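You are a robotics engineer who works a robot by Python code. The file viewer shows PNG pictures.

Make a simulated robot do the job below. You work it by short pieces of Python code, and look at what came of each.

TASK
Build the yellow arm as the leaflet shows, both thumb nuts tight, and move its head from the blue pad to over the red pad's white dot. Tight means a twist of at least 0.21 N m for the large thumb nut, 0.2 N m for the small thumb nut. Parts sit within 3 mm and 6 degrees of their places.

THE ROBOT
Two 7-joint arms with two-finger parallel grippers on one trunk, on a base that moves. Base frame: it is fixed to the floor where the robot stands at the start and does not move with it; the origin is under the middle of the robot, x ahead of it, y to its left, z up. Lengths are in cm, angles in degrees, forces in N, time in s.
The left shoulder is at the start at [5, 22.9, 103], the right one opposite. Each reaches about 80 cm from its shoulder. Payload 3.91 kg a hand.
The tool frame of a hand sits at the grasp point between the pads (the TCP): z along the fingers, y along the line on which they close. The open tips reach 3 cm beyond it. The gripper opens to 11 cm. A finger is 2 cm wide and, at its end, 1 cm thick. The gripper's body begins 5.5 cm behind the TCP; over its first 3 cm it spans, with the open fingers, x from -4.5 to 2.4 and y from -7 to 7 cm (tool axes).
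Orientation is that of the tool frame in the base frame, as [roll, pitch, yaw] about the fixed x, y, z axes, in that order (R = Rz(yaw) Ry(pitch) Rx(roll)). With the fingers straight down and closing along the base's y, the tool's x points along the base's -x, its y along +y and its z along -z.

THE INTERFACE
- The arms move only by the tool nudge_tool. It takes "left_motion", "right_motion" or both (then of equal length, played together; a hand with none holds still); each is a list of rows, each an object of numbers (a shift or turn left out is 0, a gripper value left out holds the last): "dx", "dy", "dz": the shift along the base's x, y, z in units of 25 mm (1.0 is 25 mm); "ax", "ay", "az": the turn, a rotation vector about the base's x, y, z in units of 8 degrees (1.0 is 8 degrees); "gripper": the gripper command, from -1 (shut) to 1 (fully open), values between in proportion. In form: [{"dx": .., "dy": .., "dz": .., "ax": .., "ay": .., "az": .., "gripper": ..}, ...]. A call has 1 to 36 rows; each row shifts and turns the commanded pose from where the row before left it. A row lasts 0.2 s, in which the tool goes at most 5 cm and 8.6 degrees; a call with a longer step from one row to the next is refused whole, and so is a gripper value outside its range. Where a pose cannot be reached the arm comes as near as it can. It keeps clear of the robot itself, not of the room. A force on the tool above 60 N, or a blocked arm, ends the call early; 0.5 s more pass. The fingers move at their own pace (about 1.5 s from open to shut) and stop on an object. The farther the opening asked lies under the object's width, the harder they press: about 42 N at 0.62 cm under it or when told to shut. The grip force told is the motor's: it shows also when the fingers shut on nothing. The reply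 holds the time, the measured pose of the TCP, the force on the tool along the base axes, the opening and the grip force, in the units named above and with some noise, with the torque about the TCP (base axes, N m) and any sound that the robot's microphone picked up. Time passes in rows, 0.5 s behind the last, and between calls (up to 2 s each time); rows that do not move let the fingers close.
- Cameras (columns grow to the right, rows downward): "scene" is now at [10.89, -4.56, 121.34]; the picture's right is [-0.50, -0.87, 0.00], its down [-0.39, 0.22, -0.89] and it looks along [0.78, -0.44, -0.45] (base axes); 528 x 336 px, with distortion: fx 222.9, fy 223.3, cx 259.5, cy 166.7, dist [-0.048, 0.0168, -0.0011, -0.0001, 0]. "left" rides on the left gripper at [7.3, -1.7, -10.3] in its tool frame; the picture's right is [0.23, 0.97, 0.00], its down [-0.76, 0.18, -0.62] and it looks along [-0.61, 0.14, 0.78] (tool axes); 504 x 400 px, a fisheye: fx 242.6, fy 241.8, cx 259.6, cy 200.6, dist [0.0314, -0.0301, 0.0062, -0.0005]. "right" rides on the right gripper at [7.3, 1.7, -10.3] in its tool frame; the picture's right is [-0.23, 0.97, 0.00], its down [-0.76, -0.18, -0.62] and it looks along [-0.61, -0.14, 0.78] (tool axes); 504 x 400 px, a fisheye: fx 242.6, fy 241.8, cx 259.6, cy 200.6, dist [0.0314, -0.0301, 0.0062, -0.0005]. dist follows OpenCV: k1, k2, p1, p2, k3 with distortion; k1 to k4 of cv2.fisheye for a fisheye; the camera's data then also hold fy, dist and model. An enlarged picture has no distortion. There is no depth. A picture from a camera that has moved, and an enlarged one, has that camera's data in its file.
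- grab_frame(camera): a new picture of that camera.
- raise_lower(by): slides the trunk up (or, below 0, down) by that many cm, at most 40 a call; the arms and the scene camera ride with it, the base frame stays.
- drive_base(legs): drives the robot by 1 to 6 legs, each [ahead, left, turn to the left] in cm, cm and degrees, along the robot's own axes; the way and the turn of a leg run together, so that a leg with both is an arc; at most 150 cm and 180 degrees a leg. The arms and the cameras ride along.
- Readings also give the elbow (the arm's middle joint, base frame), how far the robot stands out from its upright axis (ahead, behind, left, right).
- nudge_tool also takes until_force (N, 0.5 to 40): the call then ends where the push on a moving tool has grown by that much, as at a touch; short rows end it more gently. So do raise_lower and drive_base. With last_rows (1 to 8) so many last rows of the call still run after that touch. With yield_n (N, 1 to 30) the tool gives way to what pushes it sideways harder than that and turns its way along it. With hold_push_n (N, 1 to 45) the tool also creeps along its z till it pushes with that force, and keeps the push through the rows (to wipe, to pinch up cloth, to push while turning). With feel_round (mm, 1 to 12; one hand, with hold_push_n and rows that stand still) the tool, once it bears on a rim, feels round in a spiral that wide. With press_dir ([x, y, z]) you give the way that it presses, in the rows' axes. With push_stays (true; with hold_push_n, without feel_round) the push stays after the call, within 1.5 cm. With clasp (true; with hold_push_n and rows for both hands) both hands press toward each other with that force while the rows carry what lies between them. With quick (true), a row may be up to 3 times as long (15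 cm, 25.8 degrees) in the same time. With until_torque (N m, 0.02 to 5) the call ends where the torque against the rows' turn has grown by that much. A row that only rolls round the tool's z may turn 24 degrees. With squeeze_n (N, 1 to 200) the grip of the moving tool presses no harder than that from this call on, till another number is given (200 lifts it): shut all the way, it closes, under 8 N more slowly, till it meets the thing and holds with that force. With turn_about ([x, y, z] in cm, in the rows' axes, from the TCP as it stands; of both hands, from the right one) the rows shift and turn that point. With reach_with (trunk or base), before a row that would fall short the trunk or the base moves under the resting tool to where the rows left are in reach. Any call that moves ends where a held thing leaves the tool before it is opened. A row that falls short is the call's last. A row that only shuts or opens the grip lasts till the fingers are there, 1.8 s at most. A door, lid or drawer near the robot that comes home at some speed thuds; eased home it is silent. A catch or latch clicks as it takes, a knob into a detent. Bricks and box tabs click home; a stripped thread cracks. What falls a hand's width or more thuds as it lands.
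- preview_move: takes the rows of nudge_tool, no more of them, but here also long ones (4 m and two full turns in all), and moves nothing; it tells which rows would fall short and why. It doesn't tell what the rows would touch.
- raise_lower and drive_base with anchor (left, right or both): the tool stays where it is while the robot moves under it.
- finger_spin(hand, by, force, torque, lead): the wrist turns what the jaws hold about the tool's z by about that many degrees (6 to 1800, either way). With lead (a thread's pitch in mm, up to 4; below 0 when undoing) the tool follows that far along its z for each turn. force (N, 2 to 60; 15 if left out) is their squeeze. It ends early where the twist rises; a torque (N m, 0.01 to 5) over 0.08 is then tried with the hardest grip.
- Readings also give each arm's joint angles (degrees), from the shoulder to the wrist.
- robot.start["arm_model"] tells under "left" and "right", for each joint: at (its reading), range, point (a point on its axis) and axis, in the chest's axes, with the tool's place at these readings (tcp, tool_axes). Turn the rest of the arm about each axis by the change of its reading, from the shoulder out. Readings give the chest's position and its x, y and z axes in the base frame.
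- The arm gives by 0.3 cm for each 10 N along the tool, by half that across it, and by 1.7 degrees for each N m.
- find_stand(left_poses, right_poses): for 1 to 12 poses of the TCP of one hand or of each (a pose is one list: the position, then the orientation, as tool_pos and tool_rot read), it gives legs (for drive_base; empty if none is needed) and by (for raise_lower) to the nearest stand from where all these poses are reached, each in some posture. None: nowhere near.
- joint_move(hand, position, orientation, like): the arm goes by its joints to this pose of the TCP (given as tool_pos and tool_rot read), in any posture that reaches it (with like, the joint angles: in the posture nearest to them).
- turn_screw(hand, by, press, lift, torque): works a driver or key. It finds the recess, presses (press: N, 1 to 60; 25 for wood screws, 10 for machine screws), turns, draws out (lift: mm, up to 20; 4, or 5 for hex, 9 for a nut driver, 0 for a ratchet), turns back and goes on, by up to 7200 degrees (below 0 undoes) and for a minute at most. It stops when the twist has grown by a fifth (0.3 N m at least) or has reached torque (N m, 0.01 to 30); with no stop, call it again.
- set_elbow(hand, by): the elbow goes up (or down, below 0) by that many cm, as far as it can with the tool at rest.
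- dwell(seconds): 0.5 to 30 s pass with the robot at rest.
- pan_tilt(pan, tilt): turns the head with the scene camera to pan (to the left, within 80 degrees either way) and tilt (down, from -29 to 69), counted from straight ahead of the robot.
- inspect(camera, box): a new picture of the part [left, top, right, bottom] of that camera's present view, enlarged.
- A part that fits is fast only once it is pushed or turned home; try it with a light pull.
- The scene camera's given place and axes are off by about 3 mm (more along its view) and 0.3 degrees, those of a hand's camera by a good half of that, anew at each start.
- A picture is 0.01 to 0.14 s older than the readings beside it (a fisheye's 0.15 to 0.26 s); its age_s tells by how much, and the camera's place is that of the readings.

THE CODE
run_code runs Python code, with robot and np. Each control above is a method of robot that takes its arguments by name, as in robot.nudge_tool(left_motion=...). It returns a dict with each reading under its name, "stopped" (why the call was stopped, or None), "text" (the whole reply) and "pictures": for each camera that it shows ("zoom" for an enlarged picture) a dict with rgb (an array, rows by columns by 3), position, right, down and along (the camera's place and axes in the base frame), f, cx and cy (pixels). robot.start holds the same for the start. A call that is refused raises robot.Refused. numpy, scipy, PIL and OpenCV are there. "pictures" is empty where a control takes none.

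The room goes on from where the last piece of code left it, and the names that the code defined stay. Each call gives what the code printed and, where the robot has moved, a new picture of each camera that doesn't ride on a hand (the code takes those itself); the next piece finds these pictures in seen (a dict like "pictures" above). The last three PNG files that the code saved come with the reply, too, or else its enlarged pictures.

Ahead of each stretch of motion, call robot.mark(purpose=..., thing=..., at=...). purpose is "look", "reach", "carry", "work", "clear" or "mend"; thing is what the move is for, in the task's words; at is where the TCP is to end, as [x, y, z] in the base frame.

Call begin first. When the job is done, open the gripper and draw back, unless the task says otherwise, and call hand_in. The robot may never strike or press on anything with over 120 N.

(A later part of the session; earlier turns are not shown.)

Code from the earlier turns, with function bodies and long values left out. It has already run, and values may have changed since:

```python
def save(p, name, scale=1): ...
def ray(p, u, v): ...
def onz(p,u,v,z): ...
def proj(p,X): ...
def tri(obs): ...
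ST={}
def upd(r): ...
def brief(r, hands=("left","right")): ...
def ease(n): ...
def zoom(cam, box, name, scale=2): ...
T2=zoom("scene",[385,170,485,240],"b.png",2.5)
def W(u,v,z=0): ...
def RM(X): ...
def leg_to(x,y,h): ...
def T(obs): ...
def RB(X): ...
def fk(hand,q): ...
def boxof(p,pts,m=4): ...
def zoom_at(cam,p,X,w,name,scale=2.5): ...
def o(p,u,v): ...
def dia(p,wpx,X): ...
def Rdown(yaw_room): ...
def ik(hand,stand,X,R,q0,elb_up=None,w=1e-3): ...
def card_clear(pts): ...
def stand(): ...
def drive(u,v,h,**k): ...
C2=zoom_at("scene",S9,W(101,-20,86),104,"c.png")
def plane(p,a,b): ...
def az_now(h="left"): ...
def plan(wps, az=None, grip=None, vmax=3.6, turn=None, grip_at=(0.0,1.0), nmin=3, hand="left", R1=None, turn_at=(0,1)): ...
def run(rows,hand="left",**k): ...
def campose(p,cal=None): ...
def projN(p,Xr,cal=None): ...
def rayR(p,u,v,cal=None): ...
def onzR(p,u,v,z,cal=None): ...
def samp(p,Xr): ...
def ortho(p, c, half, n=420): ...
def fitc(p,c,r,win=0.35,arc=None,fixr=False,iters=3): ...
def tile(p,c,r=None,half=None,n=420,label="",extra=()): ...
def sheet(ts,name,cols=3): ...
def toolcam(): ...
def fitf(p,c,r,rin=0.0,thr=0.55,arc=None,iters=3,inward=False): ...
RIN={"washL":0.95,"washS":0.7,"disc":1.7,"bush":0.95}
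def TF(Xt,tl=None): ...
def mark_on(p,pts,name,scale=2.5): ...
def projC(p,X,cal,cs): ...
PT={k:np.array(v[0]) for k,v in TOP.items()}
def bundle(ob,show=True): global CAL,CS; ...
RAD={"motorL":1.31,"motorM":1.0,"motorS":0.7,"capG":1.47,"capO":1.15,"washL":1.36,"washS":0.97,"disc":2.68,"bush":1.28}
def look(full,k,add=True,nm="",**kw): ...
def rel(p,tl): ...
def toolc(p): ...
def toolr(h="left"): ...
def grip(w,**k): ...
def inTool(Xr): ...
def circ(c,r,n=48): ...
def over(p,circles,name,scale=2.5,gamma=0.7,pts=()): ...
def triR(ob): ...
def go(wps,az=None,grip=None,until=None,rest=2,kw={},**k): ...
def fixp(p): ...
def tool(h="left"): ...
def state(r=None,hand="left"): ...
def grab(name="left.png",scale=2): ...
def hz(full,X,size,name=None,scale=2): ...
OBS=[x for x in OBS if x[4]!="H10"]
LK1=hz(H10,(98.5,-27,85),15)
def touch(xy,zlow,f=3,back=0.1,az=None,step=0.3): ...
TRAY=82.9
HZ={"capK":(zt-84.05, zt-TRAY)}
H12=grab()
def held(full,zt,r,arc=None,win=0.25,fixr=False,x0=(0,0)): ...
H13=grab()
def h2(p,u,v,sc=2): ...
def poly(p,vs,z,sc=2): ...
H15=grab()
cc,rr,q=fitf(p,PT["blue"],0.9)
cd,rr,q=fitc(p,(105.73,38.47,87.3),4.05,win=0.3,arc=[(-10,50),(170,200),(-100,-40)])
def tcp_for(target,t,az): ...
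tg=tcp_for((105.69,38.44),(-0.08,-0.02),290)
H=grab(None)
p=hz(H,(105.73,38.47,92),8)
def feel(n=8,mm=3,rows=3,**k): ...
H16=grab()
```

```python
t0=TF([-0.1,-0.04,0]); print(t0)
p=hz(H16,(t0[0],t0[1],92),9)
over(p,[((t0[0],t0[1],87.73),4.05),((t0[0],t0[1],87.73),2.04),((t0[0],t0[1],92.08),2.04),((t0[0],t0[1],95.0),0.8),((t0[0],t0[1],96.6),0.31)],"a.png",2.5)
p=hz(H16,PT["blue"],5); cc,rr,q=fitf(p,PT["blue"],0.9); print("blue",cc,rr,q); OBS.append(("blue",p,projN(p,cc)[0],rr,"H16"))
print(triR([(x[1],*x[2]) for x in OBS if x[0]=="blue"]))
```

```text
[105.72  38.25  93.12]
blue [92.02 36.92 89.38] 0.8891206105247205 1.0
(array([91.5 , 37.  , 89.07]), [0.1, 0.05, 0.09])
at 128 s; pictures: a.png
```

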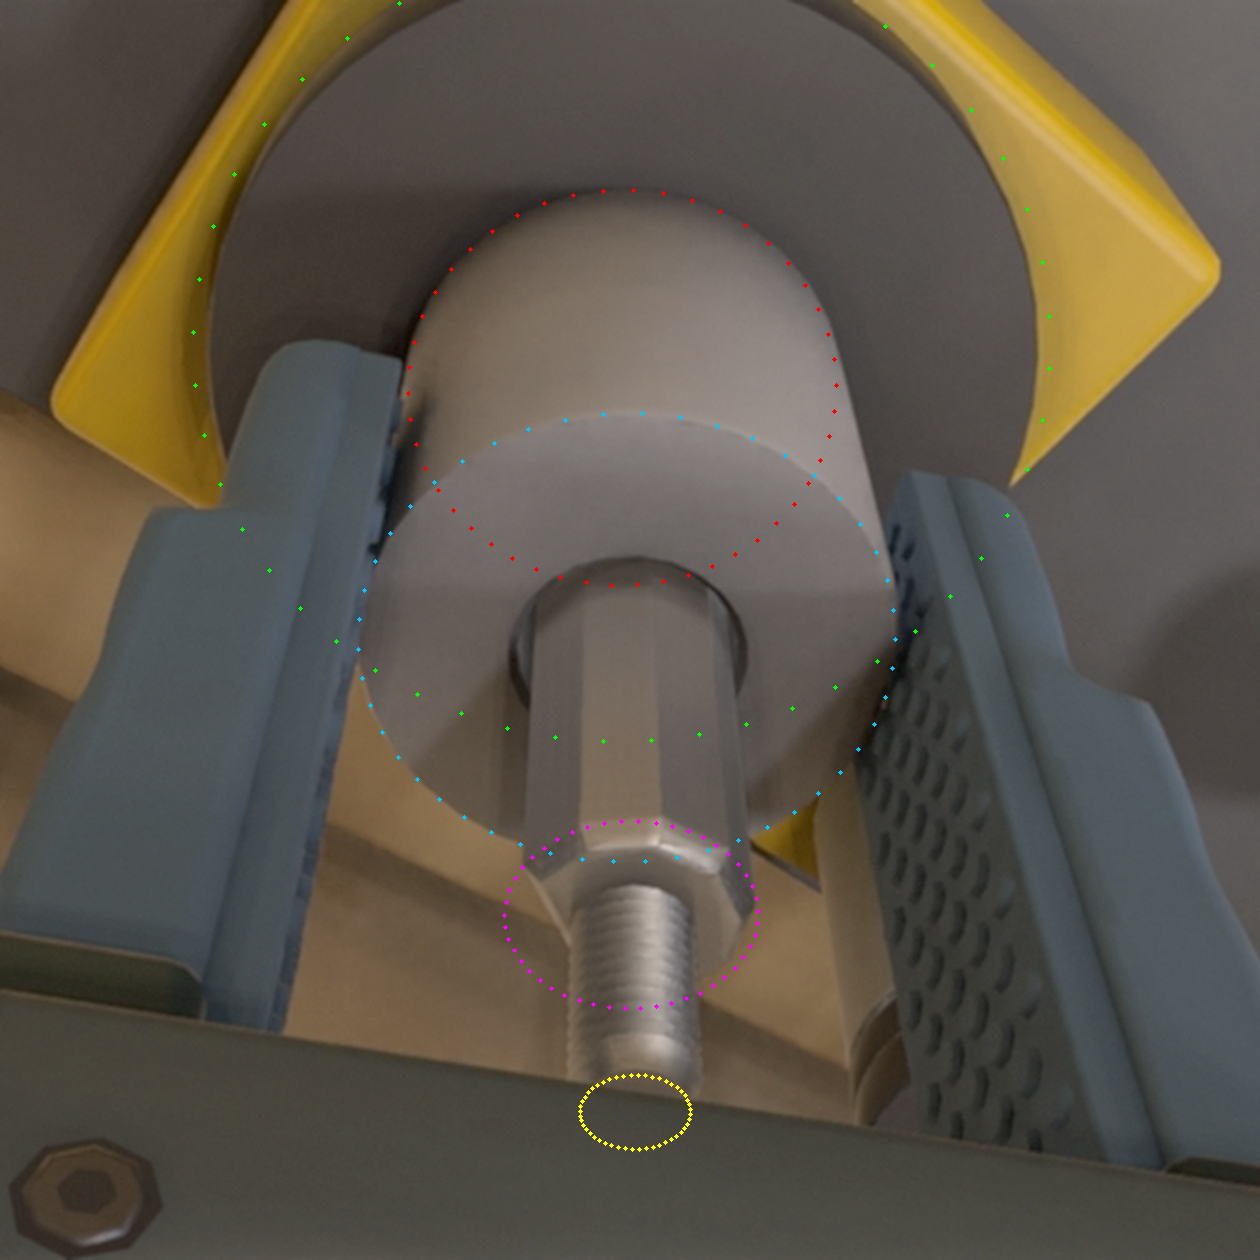

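```python
PT["post"]=np.array([105.72,38.23,96.7])
def pclear(X,az):
    q,e,pts=ik("left",stand(),W(*X),Rdown(az),np.array(ST["left_joint angles"]),w=3e-3); return "pred q%s err %.1f elb %s card %.1f"%(q.round(0),e,pts[3].round(1),card_clear(pts))
robot.mark(purpose="clear", thing="column sleeve", at=list(W(105.7,38.2,101)))
r=grip(7.0)
robot.mark(purpose="reach", thing="black ring", at=list(W(84.4,-9.8,86)))
p0=RM(tool()[0])
r=go([(p0[0],p0[1],99),(104,31,102),(97,8,101),(89,-8,98),(84.4,-9.8,93)],az=290)
H17=grab()
p,cc,rr,q=look(H17,"disc",nm="H17"); over(p,[(cc,rr),((cc[0],cc[1],TRAY),rr)],"a.png",2)
print(pclear((84.4,-9.8,86),290))
```

```text
t 129.1 tcp [105.74  38.1   93.06] az -70.4 tilt 0.0 w 6.97 g 0.0 F [ 0.33 -0.74 -0.1 ] M [-0.01 -0.    0.  ]
    j [114.6, 115.2, -129.3, 55.6, -89.1, 70.3, -64.4] elb [ 77.1  38.9 122. ] card 12.0 stand [ 34.   10.1 -62.1 128.1]
  >> left joints allow a turn about the tool's z of: [100.0, -230.0]
  >> stops so far: 1
t 134.6 tcp [84.29 -9.88 92.85] az -69.9 tilt 0.2 w 6.97 g 0.1 F [1.11 0.13 0.5 ] M [ 0.01 -0.03  0.03]
    j [88.8, 63.7, -119.9, 101.4, -97.4, 60.0, 32.2] elb [ 87.3  15.8 127.2] card 10.9 stand [ 34.   10.1 -62.1 128.6]
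  >> left joints allow a turn about the tool's z of: [200.0, -140.0]
  >> stops so far: 1
disc [84.42 -9.91 83.84] r 2.655 q 0.40 off [ 0.04 -0.1   0.  ]
pred q[  80.   58. -121.   93.  -99.   50.   32.] err 0.0 elb [ 87.1  13.  124.4] card 7.5
at 135 s; pictures: scene, left.png, a.png
```

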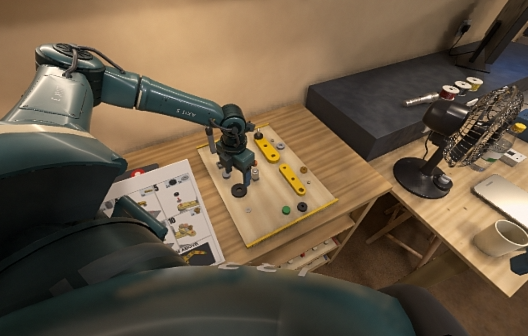

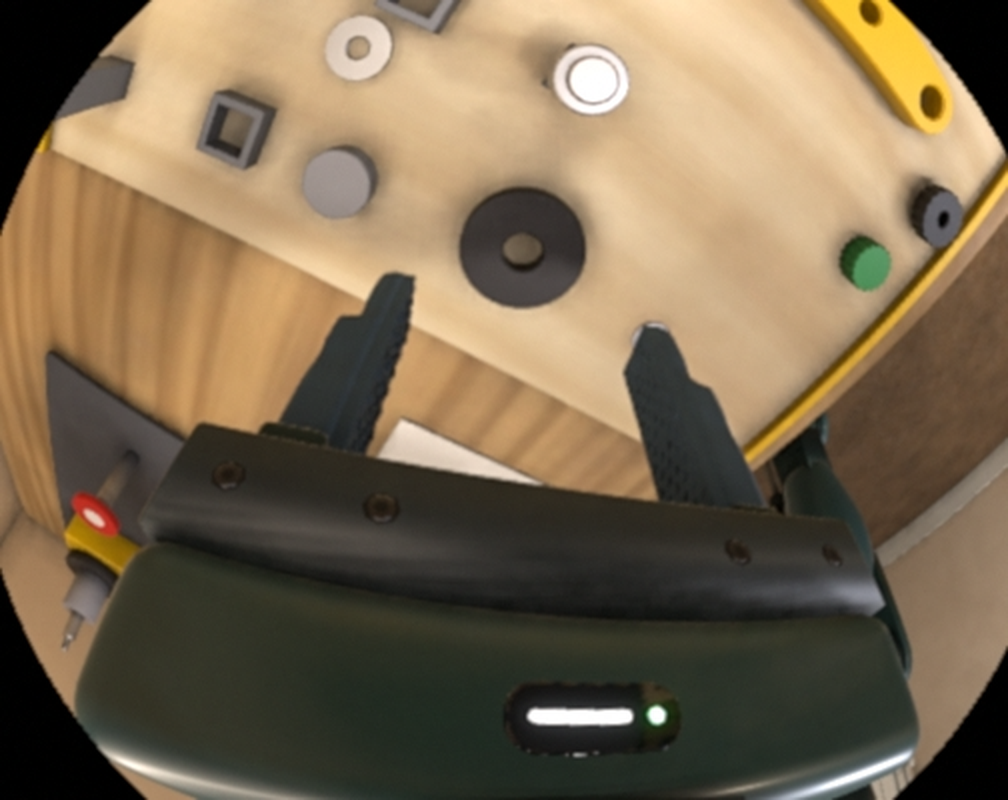

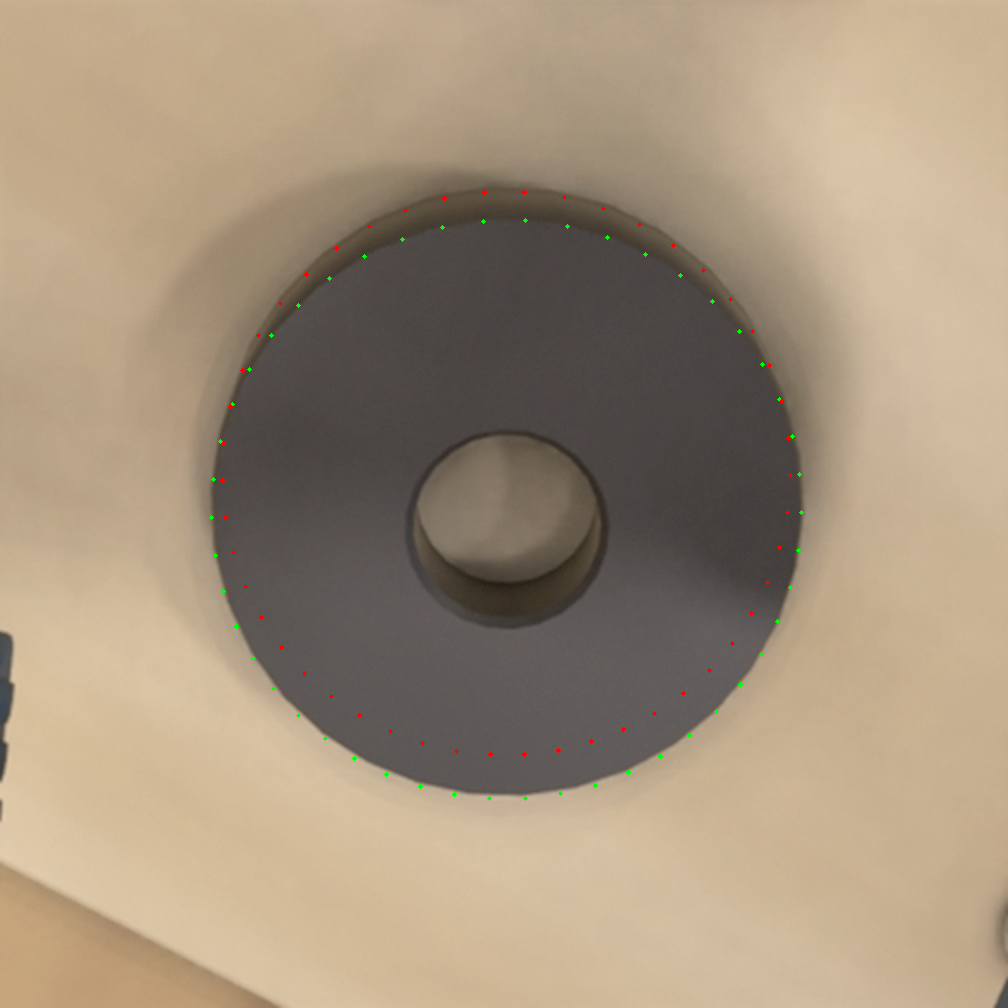

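```python
PT["disc"]=np.array([84.42,-9.93,83.9])
r=upd(robot.set_elbow(hand="left",by=5)); state(r)
print(pclear((84.4,-9.8,86),290))
c=PT["disc"]
r=go([(c[0],c[1],89),(c[0],c[1],86.05)],az=290,vmax=1.2,until=4)
```

```text
t 135.9 tcp [84.31 -9.76 93.08] az -69.9 tilt 0.1 w 6.97 g 0.2 F [0.49 0.46 0.2 ] M [ 0.03  0.02 -0.02]
    j [108.6, 55.1, -147.1, 102.0, -86.9, 47.4, 32.7] elb [ 87.3  12.1 132.3] card 12.3 stand [ 34.   10.1 -62.1 128. ]
  >> stops so far: 1
pred q[  96.   50. -146.   94.  -88.   38.   33.] err 0.0 elb [ 86.6   8.8 128.5] card 9.2
t 139.4 tcp [84.7  -9.77 85.91] az -70.0 tilt 0.2 w 6.97 g 0.1 F [-0.57 -0.17 -0.8 ] M [ 0.01  0.   -0.01]
    j [84.6, 55.9, -128.4, 92.4, -96.5, 47.5, 32.4] elb [ 87.3  11.9 125.6] card 8.3 stand [ 34.   10.1 -62.1 128.6]
  >> left joints allow a turn about the tool's z of: [200.0, -140.0]
  >> stops so far: 1
at 139 s; pictures: scene
```

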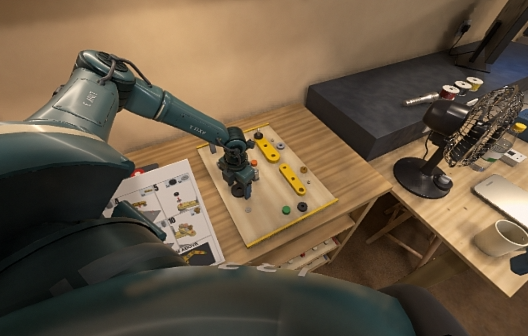

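```python
r=grip(0)
zt=RM(tool()[0])[2]; HZ["disc"]=(zt-83.9, zt-TRAY)
robot.mark(purpose="carry", thing="black ring", at=list(W(105.72,38.23,95.1)))
p0=RM(tool()[0])
r=go([(p0[0],p0[1],90),(90,-8,98),(97,8,102),(103,28,103),(105.72,38.23,102)],az=290)
H18=grab()
ph,c,rr,tD=held(H18,HZ["disc"][0],2.66,arc=[(-110,-30),(60,160)]); 
P0=PT["post"]
over(ph,[(c,rr),(TF([tD[0],tD[1],HZ["disc"][1]]),rr),((P0[0],P0[1],92.08),2.04),((P0[0],P0[1],96.7),0.31),((P0[0],P0[1],95.0),0.8)],"a.png",2)
p=hz(H18,(P0[0],P0[1],87.6),10); cd,rr,q=fitc(p,(P0[0],P0[1],87.65),3.95,win=0.3,arc=[(-20,30),(170,210),(-130,-20)]); print("turntable",cd,rr,q)
over(p,[((P0[0],P0[1],87.65),3.95),((P0[0],P0[1],87.7),2.04),((P0[0],P0[1],92.08),2.04)],"b.png",2)
```

```text
t 140.4 tcp [84.71 -9.77 85.93] az -69.9 tilt 0.2 w 5.27 g 42.0 F [ 0.39 -0.61  1.  ] M [-0.01  0.02 -0.02]
    j [84.6, 55.9, -128.5, 92.4, -96.5, 47.5, 32.5] elb [ 87.3  11.9 125.6] card 8.3 stand [ 34.   10.1 -62.1 128.6]
  >> left joints allow a turn about the tool's z of: [200.0, -140.0]
  >> stops so far: 1
t 145.7 tcp [105.45  38.07 102.22] az -70.0 tilt 0.4 w 5.27 g 41.8 F [-0.59  0.24  0.6 ] M [-0.    0.04 -0.01]
    j [105.4, 118.5, -105.7, 64.0, -95.6, 85.3, -61.1] elb [ 75.7  40.7 123.8] card 15.3 stand [ 34.   10.1 -62.1 127.9]
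  >> left joints allow a turn about the tool's z of: [110.0, -230.0]
  >> stops so far: 1
held [-0.   -0.01  2.03] r 2.625 q 0.97
turntable [105.55  38.4   87.65] 3.9906163642813284 0.7941176470588235
at 146 s; pictures: scene, left.png, a.png, b.png
```

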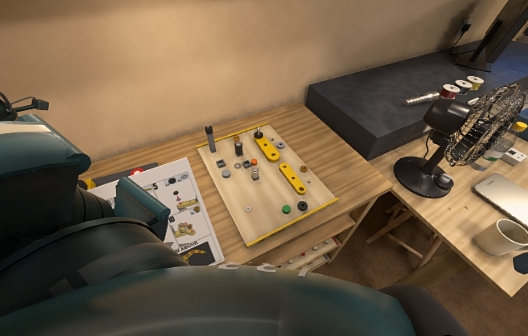

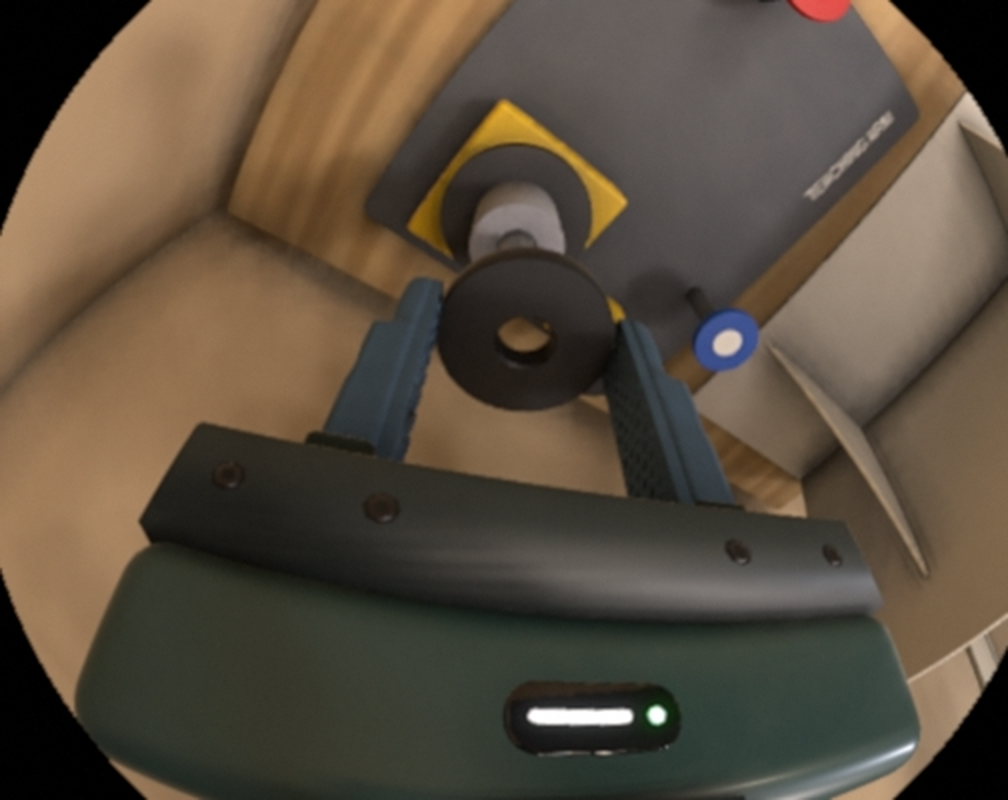

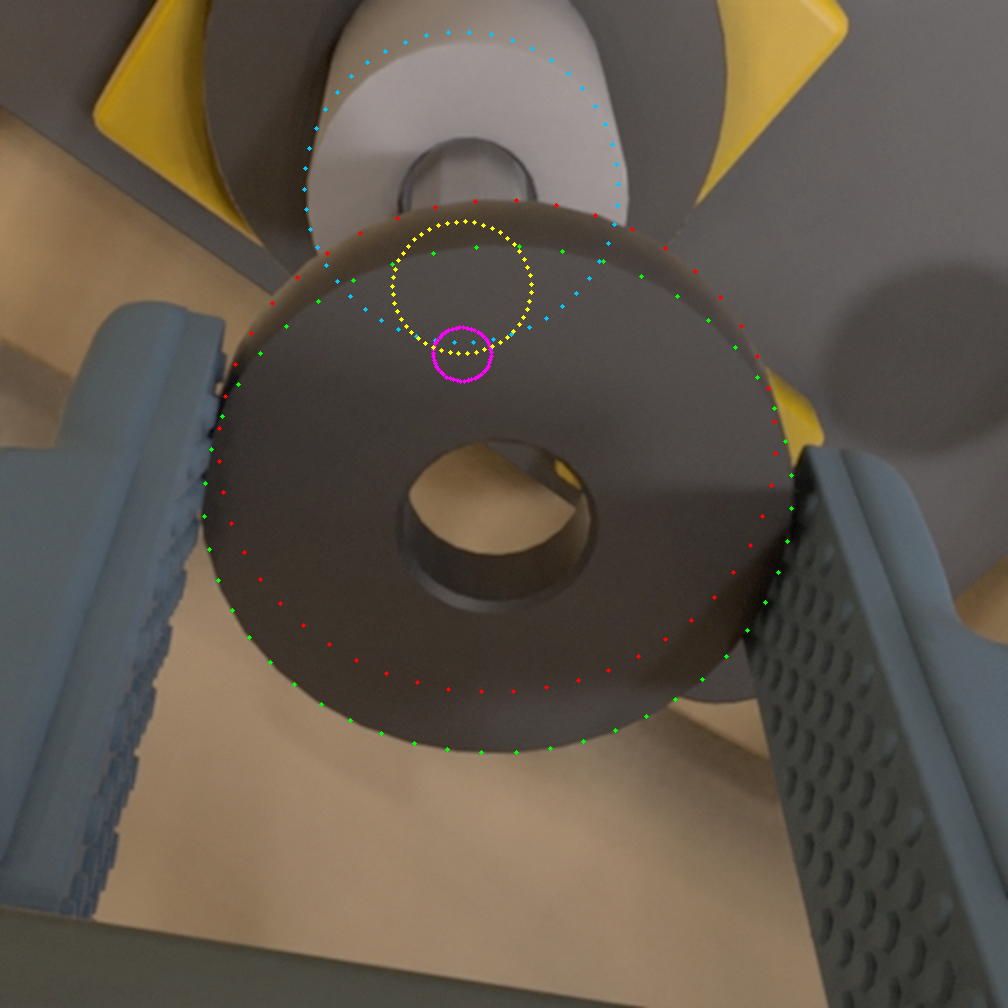

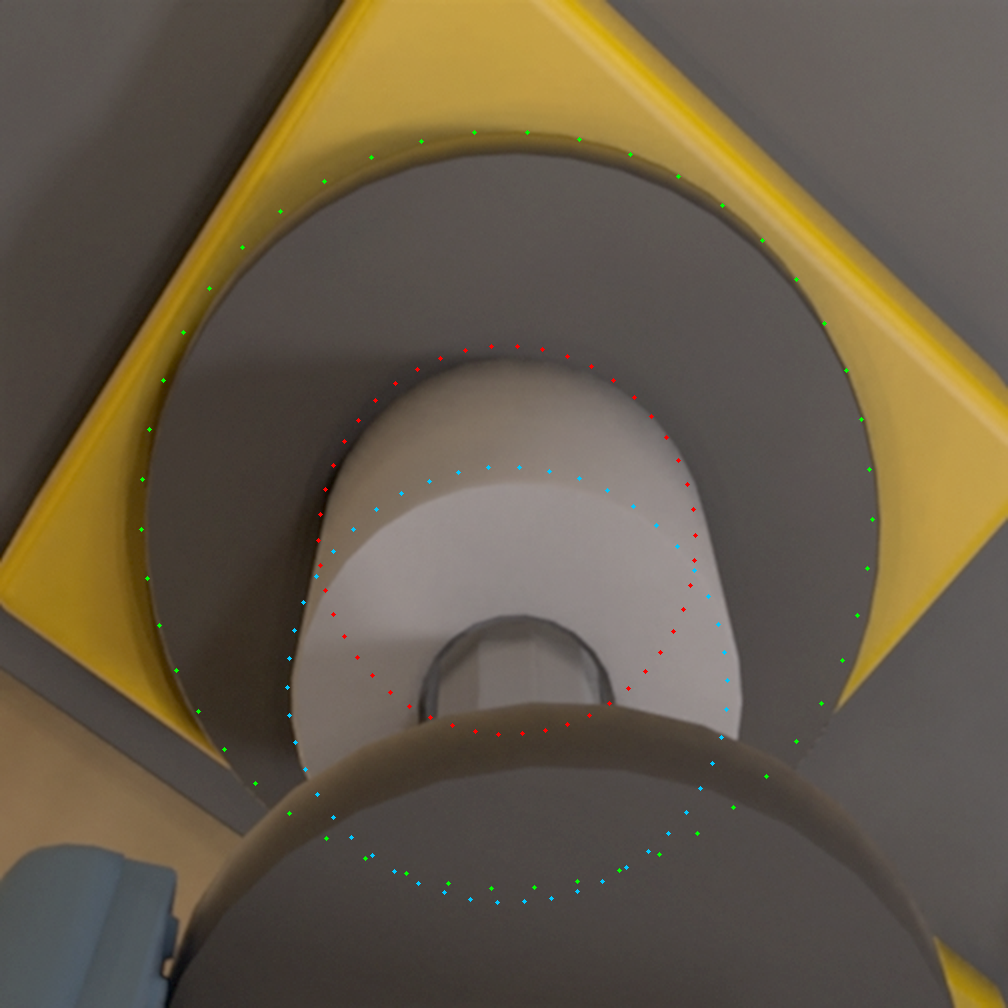

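```python
def rawp(p): q=dict(p); q.update(p["raw"]); return q
obsb=[]
for H in (H12,H13,H15,H16,H18):
    cc,rr,q=fitf(H,(91.55,37,89.1),0.9); obsb.append((H,*projN(H,cc)[0]))
for nm,f in (("reading",lambda p:p),("raw",rawp)):
    ob=[(f(p),u,v) for p,u,v in obsb]; X,e=triR(ob); print(nm,X,e); print(np.array([onzR(p,u,v,X[2]) for p,u,v in ob])[:,:2].T)
print([RM(p["position"]-p["raw"]["position"]) for p,_,_ in obsb])
```

```text
reading [91.63 37.01 89.02] [0.04, 0.03, 0.08, 0.03, 0.08]
[[91.59 91.66 91.72 91.65 91.54]
 [37.   36.99 37.03 37.04 36.98]]
raw [91.7  36.96 89.21] [0.05, 0.03, 0.03, 0.05, 0.17]
[[91.76 91.69 91.72 91.7  91.61]
 [36.97 36.94 36.93 36.91 37.13]]
[array([-0.05, -0.01,  0.02]), array([ 0.09, -0.06,  0.07]), array([0.17, 0.03, 0.06]), array([ 0.08,  0.03, -0.1 ]), array([-0.01, -0.16, -0.14])]
at 146 s; pictures: none, as the robot has not moved
```

```python
def insert(tg,az,z_near,z_seat,f=6,push=8,mm=3,step=0.45,tol=0.35):
    r=go([(tg[0],tg[1],z_near),(tg[0],tg[1],z_seat-0.4)],az=az,vmax=step,until=f)
    z=RM(tool()[0])[2]
    if z>z_seat+tol and "snap" not in r["text"]: print("-- bears early, feeling round"); r=feel(push,mm)
    return r
r=insert((105.63,38.32),290,100.5,95.1)
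H19=grab()
```

```text
t 150.2 tcp [105.59  38.43  95.22] az -69.8 tilt 0.2 w 5.27 g 42.0 F [-0.   -1.36  3.2 ] M [ 0.04  0.04 -0.01]
    j [113.8, 116.9, -123.0, 57.5, -92.6, 74.6, -63.8] elb [ 76.6  39.8 122.4] card 12.5 stand [ 34.   10.1 -62.1 128.2]
  >> left joints allow a turn about the tool's z of: [100.0, -240.0]
  >> stops so far: 1
  >> stopped in row 20 (left hand): the force on the tool changed by as much as was asked; the commanded pose now lies on the row's line, as far along as the tool got
at 150 s; pictures: scene, left.png
```

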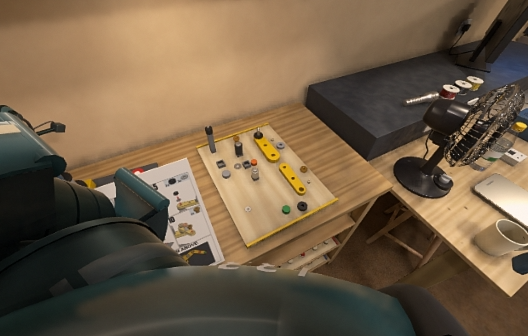

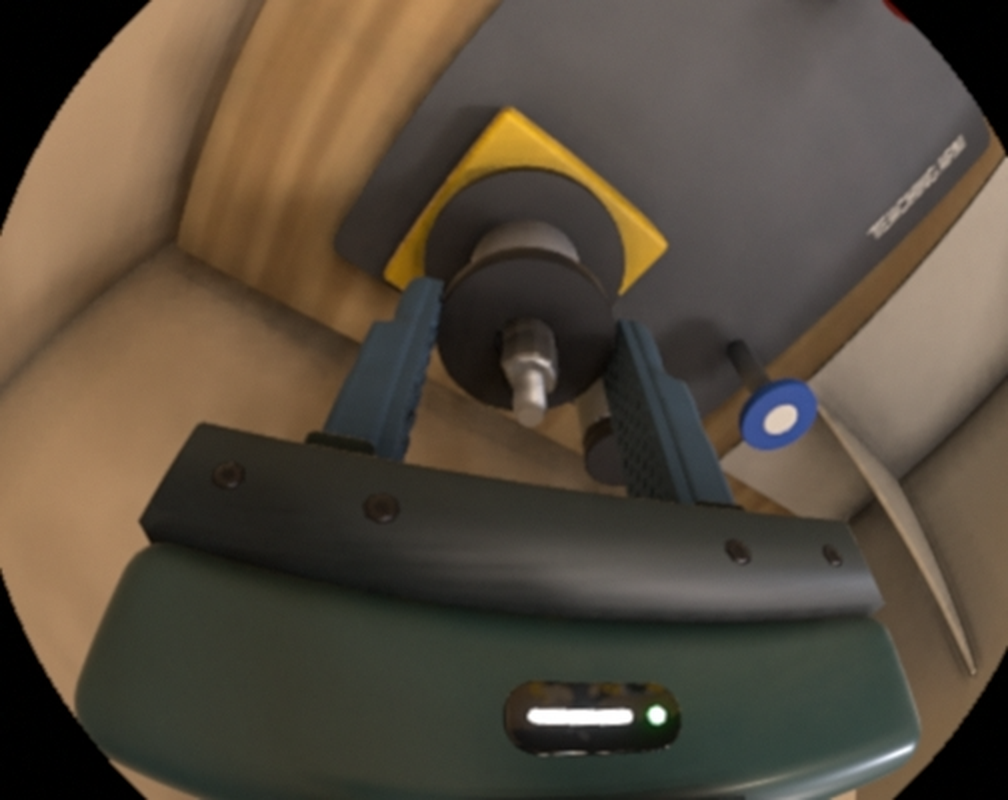

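```python
PT["post"]=np.array([105.64,38.33,96.75])
robot.mark(purpose="clear", thing="black ring", at=list(W(105.6,38.4,101)))
r=grip(6.6)
robot.mark(purpose="reach", thing="yellow upper link", at=list(W(93.7,-27.3,86.2)))
p0=RM(tool()[0])
r=go([(p0[0],p0[1],100),(104,31,102.5),(98,5,102),(93.7,-21.3,95)],az=360,grip=6.2,rest=0,turn_at=(0.1,1))
r=drive(34.0,4,-62); r=upd(robot.dwell(seconds=0.5)); state(r)
H20=grab()
LK=hz(H20,(96,-27.3,84.8),13,"a.png",2.5)
```

```text
t 150.8 tcp [105.64  38.38  95.17] az -69.8 tilt 0.2 w 6.65 g 0.1 F [ 0.24 -0.45  0.  ] M [ 0.06 -0.05  0.05]
    j [113.8, 117.0, -123.1, 57.6, -92.6, 74.5, -63.7] elb [ 76.8  39.8 122.1] card 12.5 stand [ 34.   10.1 -62.1 128.2]
  >> left joints allow a turn about the tool's z of: [100.0, -240.0]
  >> stops so far: 1
t 156.6 tcp [ 93.61 -21.54  94.88] az -0.6 tilt 0.2 w 6.15 g 0.1 F [-0.78 -0.86  0.2 ] M [ 0.02  0.02 -0.02]
    j [86.6, 42.2, -115.8, 58.4, -76.6, 65.2, 75.4] elb [ 85.1   4.5 126.4] card 17.3 stand [ 34.   10.1 -62.1 128.6]
  >> left joints allow a turn about the tool's z of: [240.0, -100.0]
  >> stops so far: 1
leg [ 5.4 -2.8  0.1] stand [ 33.89   4.43 -61.7  128.57] None
t 158.6 tcp [ 93.7  -27.33  95.13] az -0.0 tilt 0.2 w 6.15 g 0.2 F [ 0.2  -0.67  0.8 ] M [ 0.01 -0.02  0.  ]
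    j [86.8, 42.6, -115.8, 59.1, -76.8, 64.9, 76.0] elb [ 85.2  -1.1 126.3] card 18.7 stand [ 33.9   4.4 -61.7 128.5]
  >> stops so far: 1
at 159 s; pictures: scene, left.png, a.png
```

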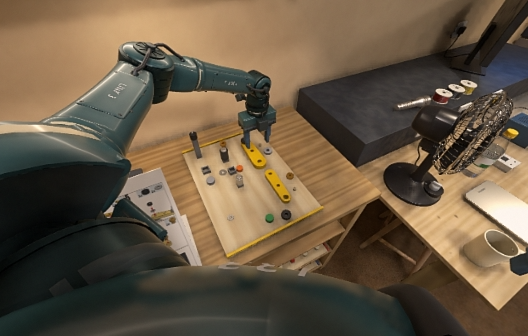

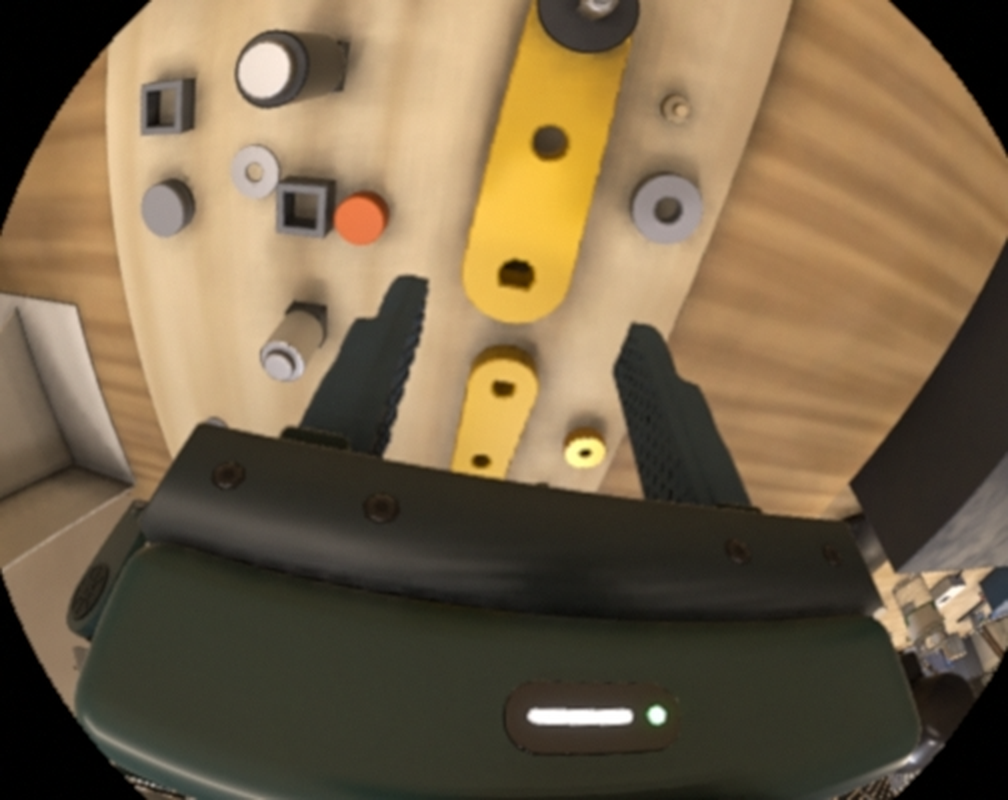

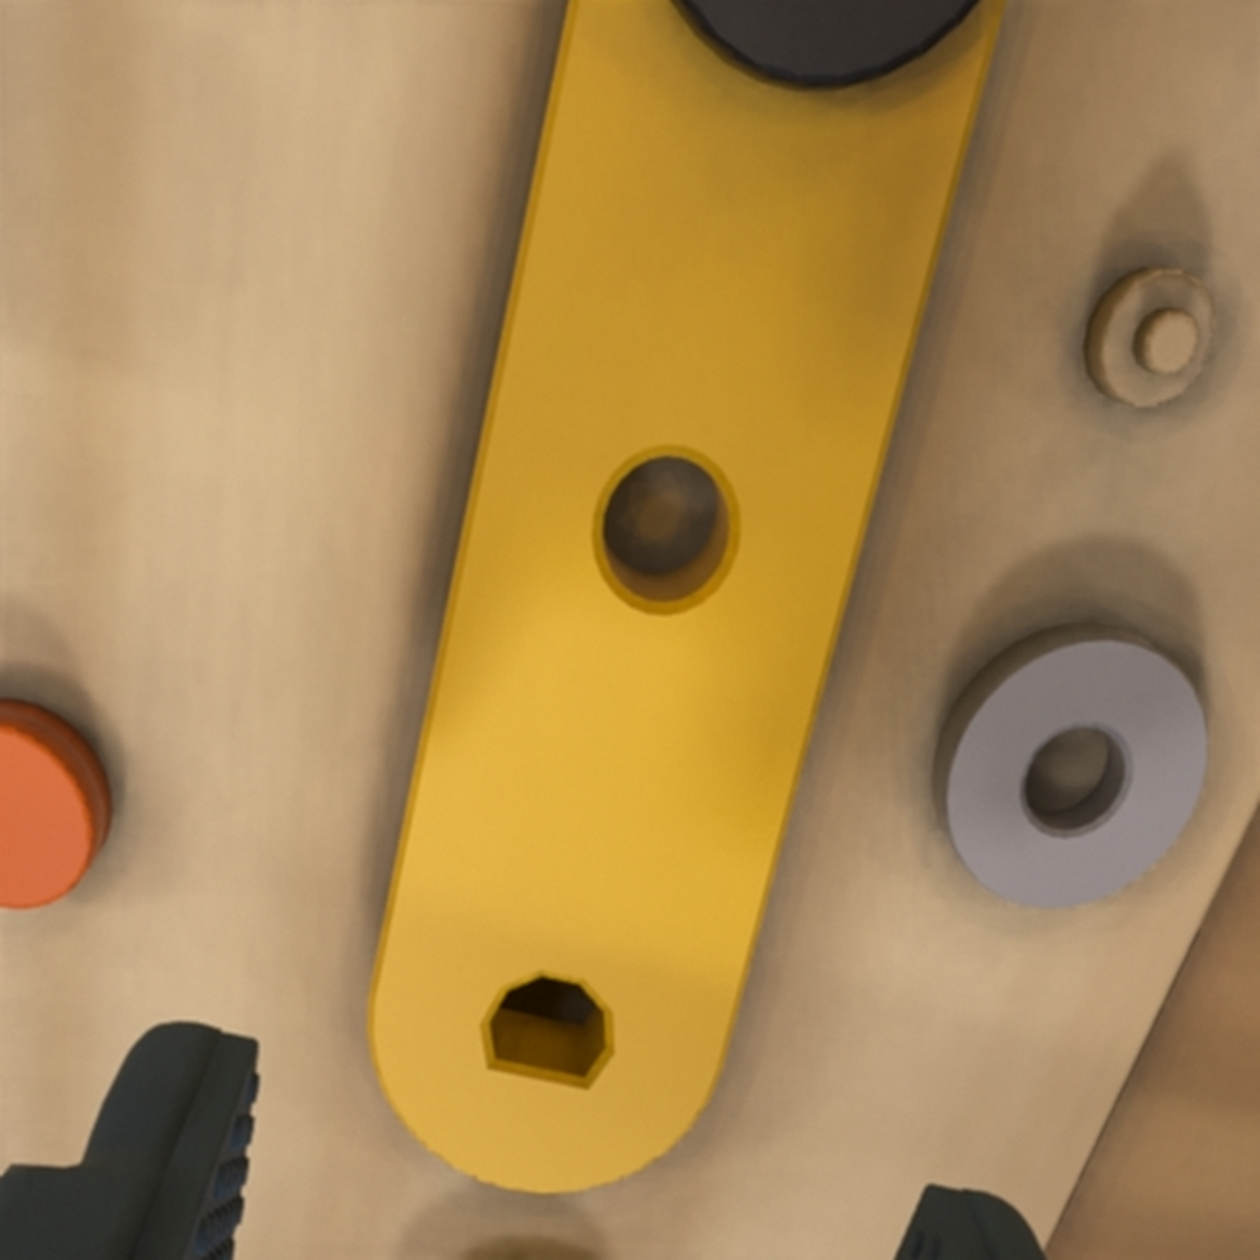

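```python
X,e=triR([h2(LK,667,530,2.5),h2(LK1,527,528),(C2,916/2.5-.3,522/2.5-.3),(T2,461/2.5-.3,27/2.5-.3)]); print("mid",X,e)
zl=84.82
cm,rm,q=fitc(LK,onzR(*h2(LK,667,530,2.5),zl),0.72,win=0.1); print(cm,rm,q)
ce,re,q=fitc(LK,(92.2,-27.35,zl),2.25,win=0.25,arc=[(100,260)]); print(ce,re,q)
poly(LK,[(588,1088),(614,1050),(612,1007),(585,978),(542,971),(501,990),(481,1026),(487,1068)],zl,2.5)
print("dir",np.degrees(np.arctan2(cm[1]-ce[1],cm[0]-ce[0])), np.linalg.norm(cm-ce))
PT["spacer"]=np.array([96.5,-33.2,83.95]); RAD["spacer"]=1.62; RIN["spacer"]=1.1
p,cc,rr,q=look(H20,"spacer",nm="H20"); PT["spacer"]=cc
print(pclear((93.7,-27.3,86.2),360))
```

```text
mid [ 98.39 -27.31  84.82] [0.01, 0.03, 0.06, 0.03]
[ 98.37 -27.3   84.82] 0.7167775151422576 1.0
[ 92.15 -27.34  84.82] 2.488311946606951 1.0
[ 92.11 -27.37   0.95] [-130.9  -88.9  -50.4  -17.3   18.3   56.8   93.4  131.2] [0.95 0.93 0.97 0.98 0.95 0.93 0.95 0.98]
dir 0.38840517940521957 6.219408337243041
spacer [ 96.73 -33.36  83.95] r 1.659 q 0.92 off [ 0.23 -0.16  0.  ]
pred q[  74.   34. -114.   43.  -74.   58.   69.] err 0.0 elb [ 82.5  -3.9 120.5] card 14.2
at 159 s; pictures: 310_zoom.png
```

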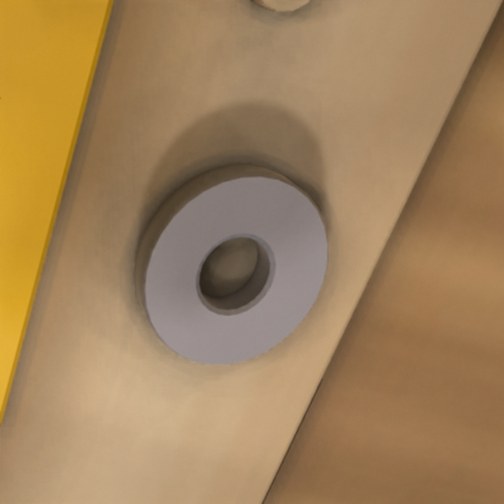

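```python
r=go([(93.65,-27.33,90),(93.65,-27.33,86.25)],az=360.4,vmax=1.5,until=5)
r=grip(0)
zt=RM(tool()[0])[2]; HZ["l1"]=(zt-zl, zt-TRAY)
robot.mark(purpose="carry", thing="yellow upper link", at=list(W(104.8,37.1,96.5)))
p0=RM(tool()[0])
r=go([(p0[0],p0[1],91),(94.5,-22,100),(98,-2,103),(102,22,103),(104.78,37.1,102)],az=235,turn=-125,turn_at=(0.15,0.95))
H21=grab()
LH=hz(H21,TF([-1,0,HZ["l1"][0]]),7,"a.png",2.5)
```

```text
t 163.2 tcp [ 93.82 -27.19  86.18] az 0.5 tilt 0.2 w 6.15 g 0.1 F [-0.65 -0.62 -0.4 ] M [-0.02 -0.02  0.01]
    j [74.2, 35.4, -113.7, 44.5, -74.6, 58.0, 69.7] elb [ 82.6  -3.5 120.7] card 14.2 stand [ 33.9   4.4 -61.7 128.5]
  >> left joints allow a turn about the tool's z of: [240.0, -100.0]
  >> stops so far: 1
t 164.3 tcp [ 93.8  -27.21  86.19] az 0.5 tilt 0.2 w 4.85 g 41.8 F [-1.37  0.73  1.  ] M [ 0.   -0.15 -0.01]
    j [74.2, 35.4, -113.7, 44.5, -74.6, 57.9, 69.8] elb [ 82.9  -3.8 120.7] card 14.2 stand [ 33.9   4.4 -61.7 128.5]
  >> left joints allow a turn about the tool's z of: [240.0, -100.0]
  >> stops so far: 1
t 171.3 tcp [104.52  37.23 101.92] az -125.1 tilt 0.4 w 4.85 g 41.1 F [ 0.   0.  -0.9] M [ 0.06 -0.02  0.02]
    j [103.0, 120.1, -104.4, 57.6, -93.5, 84.1, -124.7] elb [ 74.7  35.6 124.4] card 15.4 stand [ 33.9   4.4 -61.7 127.9]
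  >> left joints allow a turn about the tool's z of: [40.0, -300.0]
  >> stops so far: 1
at 171 s; pictures: scene, left.png, a.png
```

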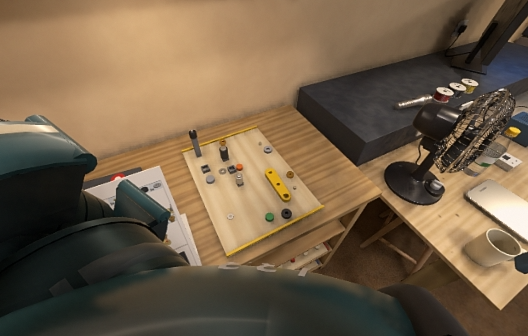

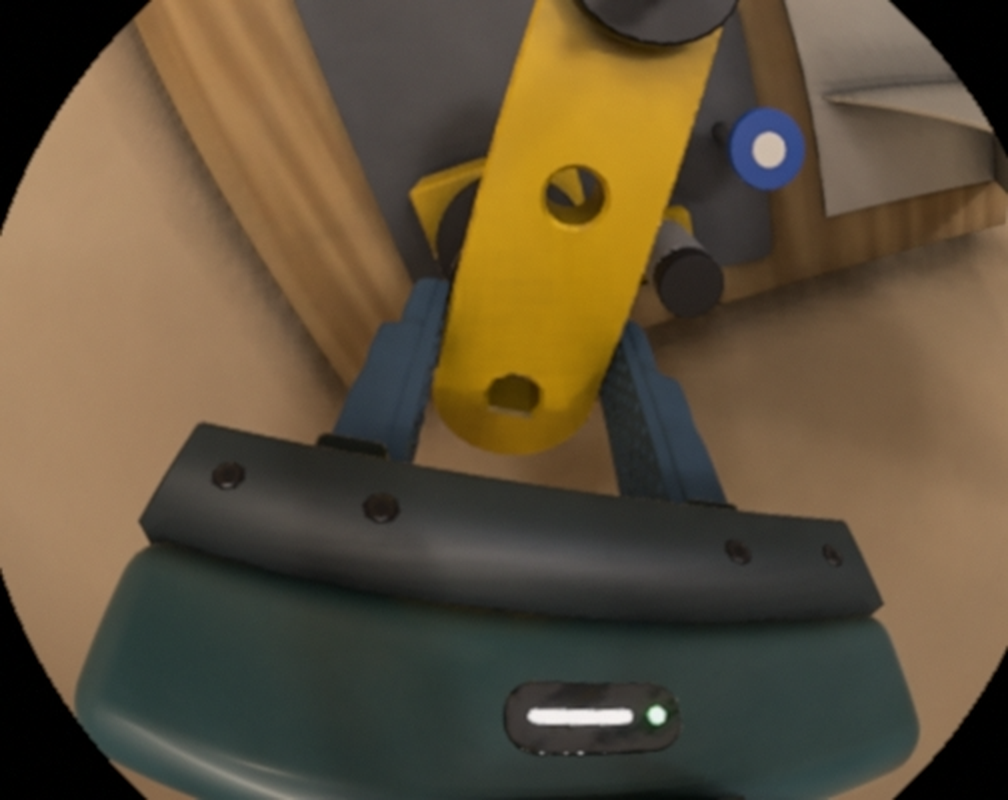

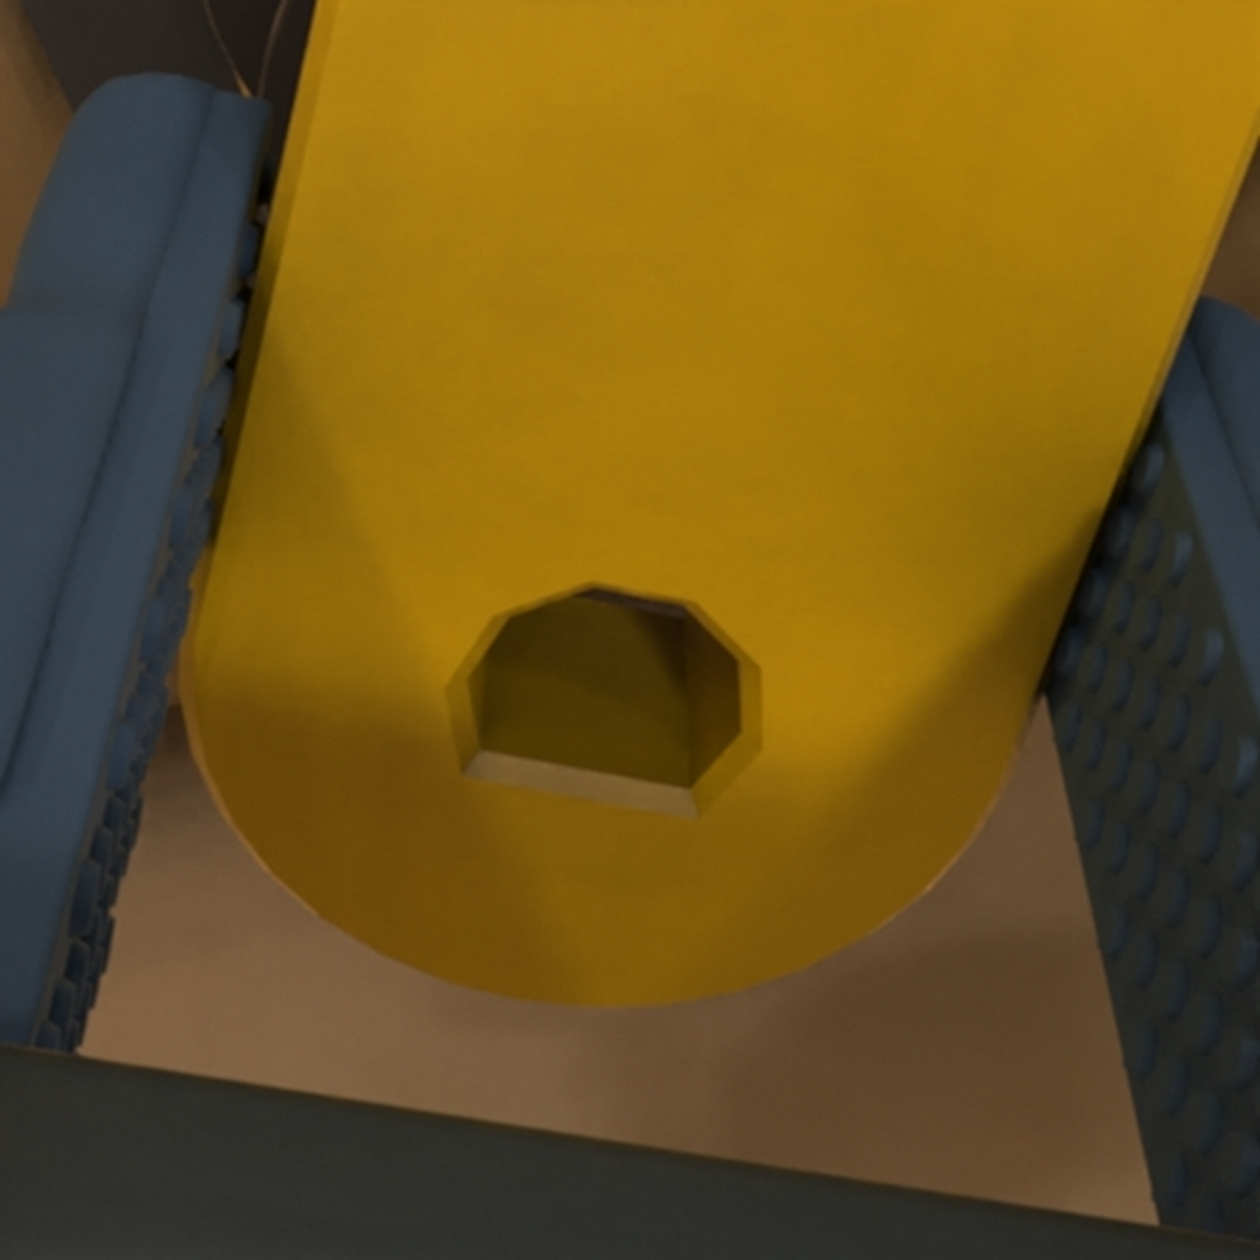

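```python
zt=HZ["l1"][0]; a=az_now()
ce,re,q=fitc(LH,TF([-1.65,0,zt]),2.47,win=0.2,arc=[(a+105,a+255)]); print("end",inTool(ce),re,q)
p=hz(H21,TF([4.55,0,zt]),5); cm,rm,q=fitc(p,onzR(H21,576/2,196/2,TF([4.55,0,zt])[2]),0.72,win=0.12); print("mid",inTool(cm),rm,q, np.linalg.norm(cm-ce))
over(p,[(cm,rm)],"a.png",1.5)
x=poly(LH,[(698,819),(762,745),(760,667),(694,597),(592,582),(494,617),(445,690),(461,775)],ce[2],2.5); print(inTool([x[0],x[1],ce[2]]))
print("link az",np.degrees(np.arctan2(cm[1]-ce[1],cm[0]-ce[0])))
PT["blue"]=np.array([91.65,37.0,89.08])
p=hz(H21,PT["blue"],5); cc,rr,q=fitf(p,PT["blue"],0.9); print("blue",cc,rr,q)
p=hz(H21,(97.4,42.6,90),5); cc,rr,q=fitc(p,(97.4,42.6,89.95),1.78,arc=[(-30,170)]); print("cap",cc,rr,q)
```

```text
end [-1.57 -0.02  1.37] 2.4065223477897497 0.96
mid [4.71 0.05 1.37] 0.7623352326888545 0.7111111111111111 6.284528906495991
[105.44  38.54   0.96] [ 102.9  144.6  179.7 -142.6 -107.6  -70.5  -33.6    5.1] [0.97 0.95 0.96 0.99 0.96 0.95 0.95 0.98]
[-1.61 -0.    1.37]
link az -125.67486396076411
blue [91.48 37.11 89.08] 0.9184135653317587 1.0
cap [97.38 42.84 89.95] 1.797783162250107 0.8208955223880597
at 171 s; pictures: a.png
```

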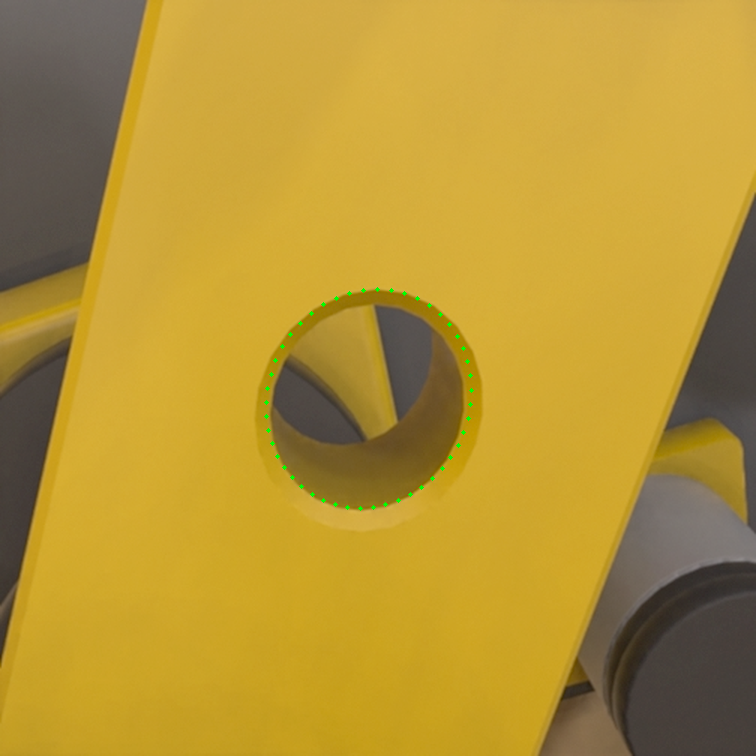

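```python
tg=tcp_for((105.57,38.43),(-1.6,0),235.4); print(tg)
r=insert(tg,235.4,100.8,96.48)
H22=grab()
```

```text
[104.66  37.11]
t 174.2 tcp [104.89  36.82  98.33] az -124.4 tilt 0.0 w 4.85 g 42.0 F [0.16 0.15 1.4 ] M [ 0.13 -0.03  0.01]
    j [108.0, 119.1, -112.7, 55.2, -93.2, 79.5, -124.5] elb [ 75.4  34.8 122.8] card 13.4 stand [ 33.9   4.4 -61.7 127.6]
  >> left joints allow a turn about the tool's z of: [40.0, -300.0]
  >> stops so far: 1
  >> stopped in row 12 (left hand): the force on the tool changed by as much as was asked; the commanded pose now lies on the row's line, as far along as the tool got
-- bears early, feeling round
t 179.3 tcp [104.84  37.08  96.38] az -123.9 tilt 0.2 w 4.85 g 41.5 F [ 0.1   1.39 -0.2 ] M [-0.    0.07 -0.01]
    j [109.8, 118.5, -117.4, 53.1, -91.7, 76.7, -125.0] elb [ 75.6  34.5 122.4] card 12.6 stand [ 33.9   4.4 -61.7 127.6]
  >> left joints allow a turn about the tool's z of: [40.0, -300.0]
  >> the left tool went since the first touch: [-0.03, 0.27, -1.91]
  >> heard: snap
  >> stops so far: 1
  >> stopped in row 3 (left hand): it sank and bears again, or is held from two sides; the commanded pose is now the measured one
at 179 s; pictures: scene, left.png
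```

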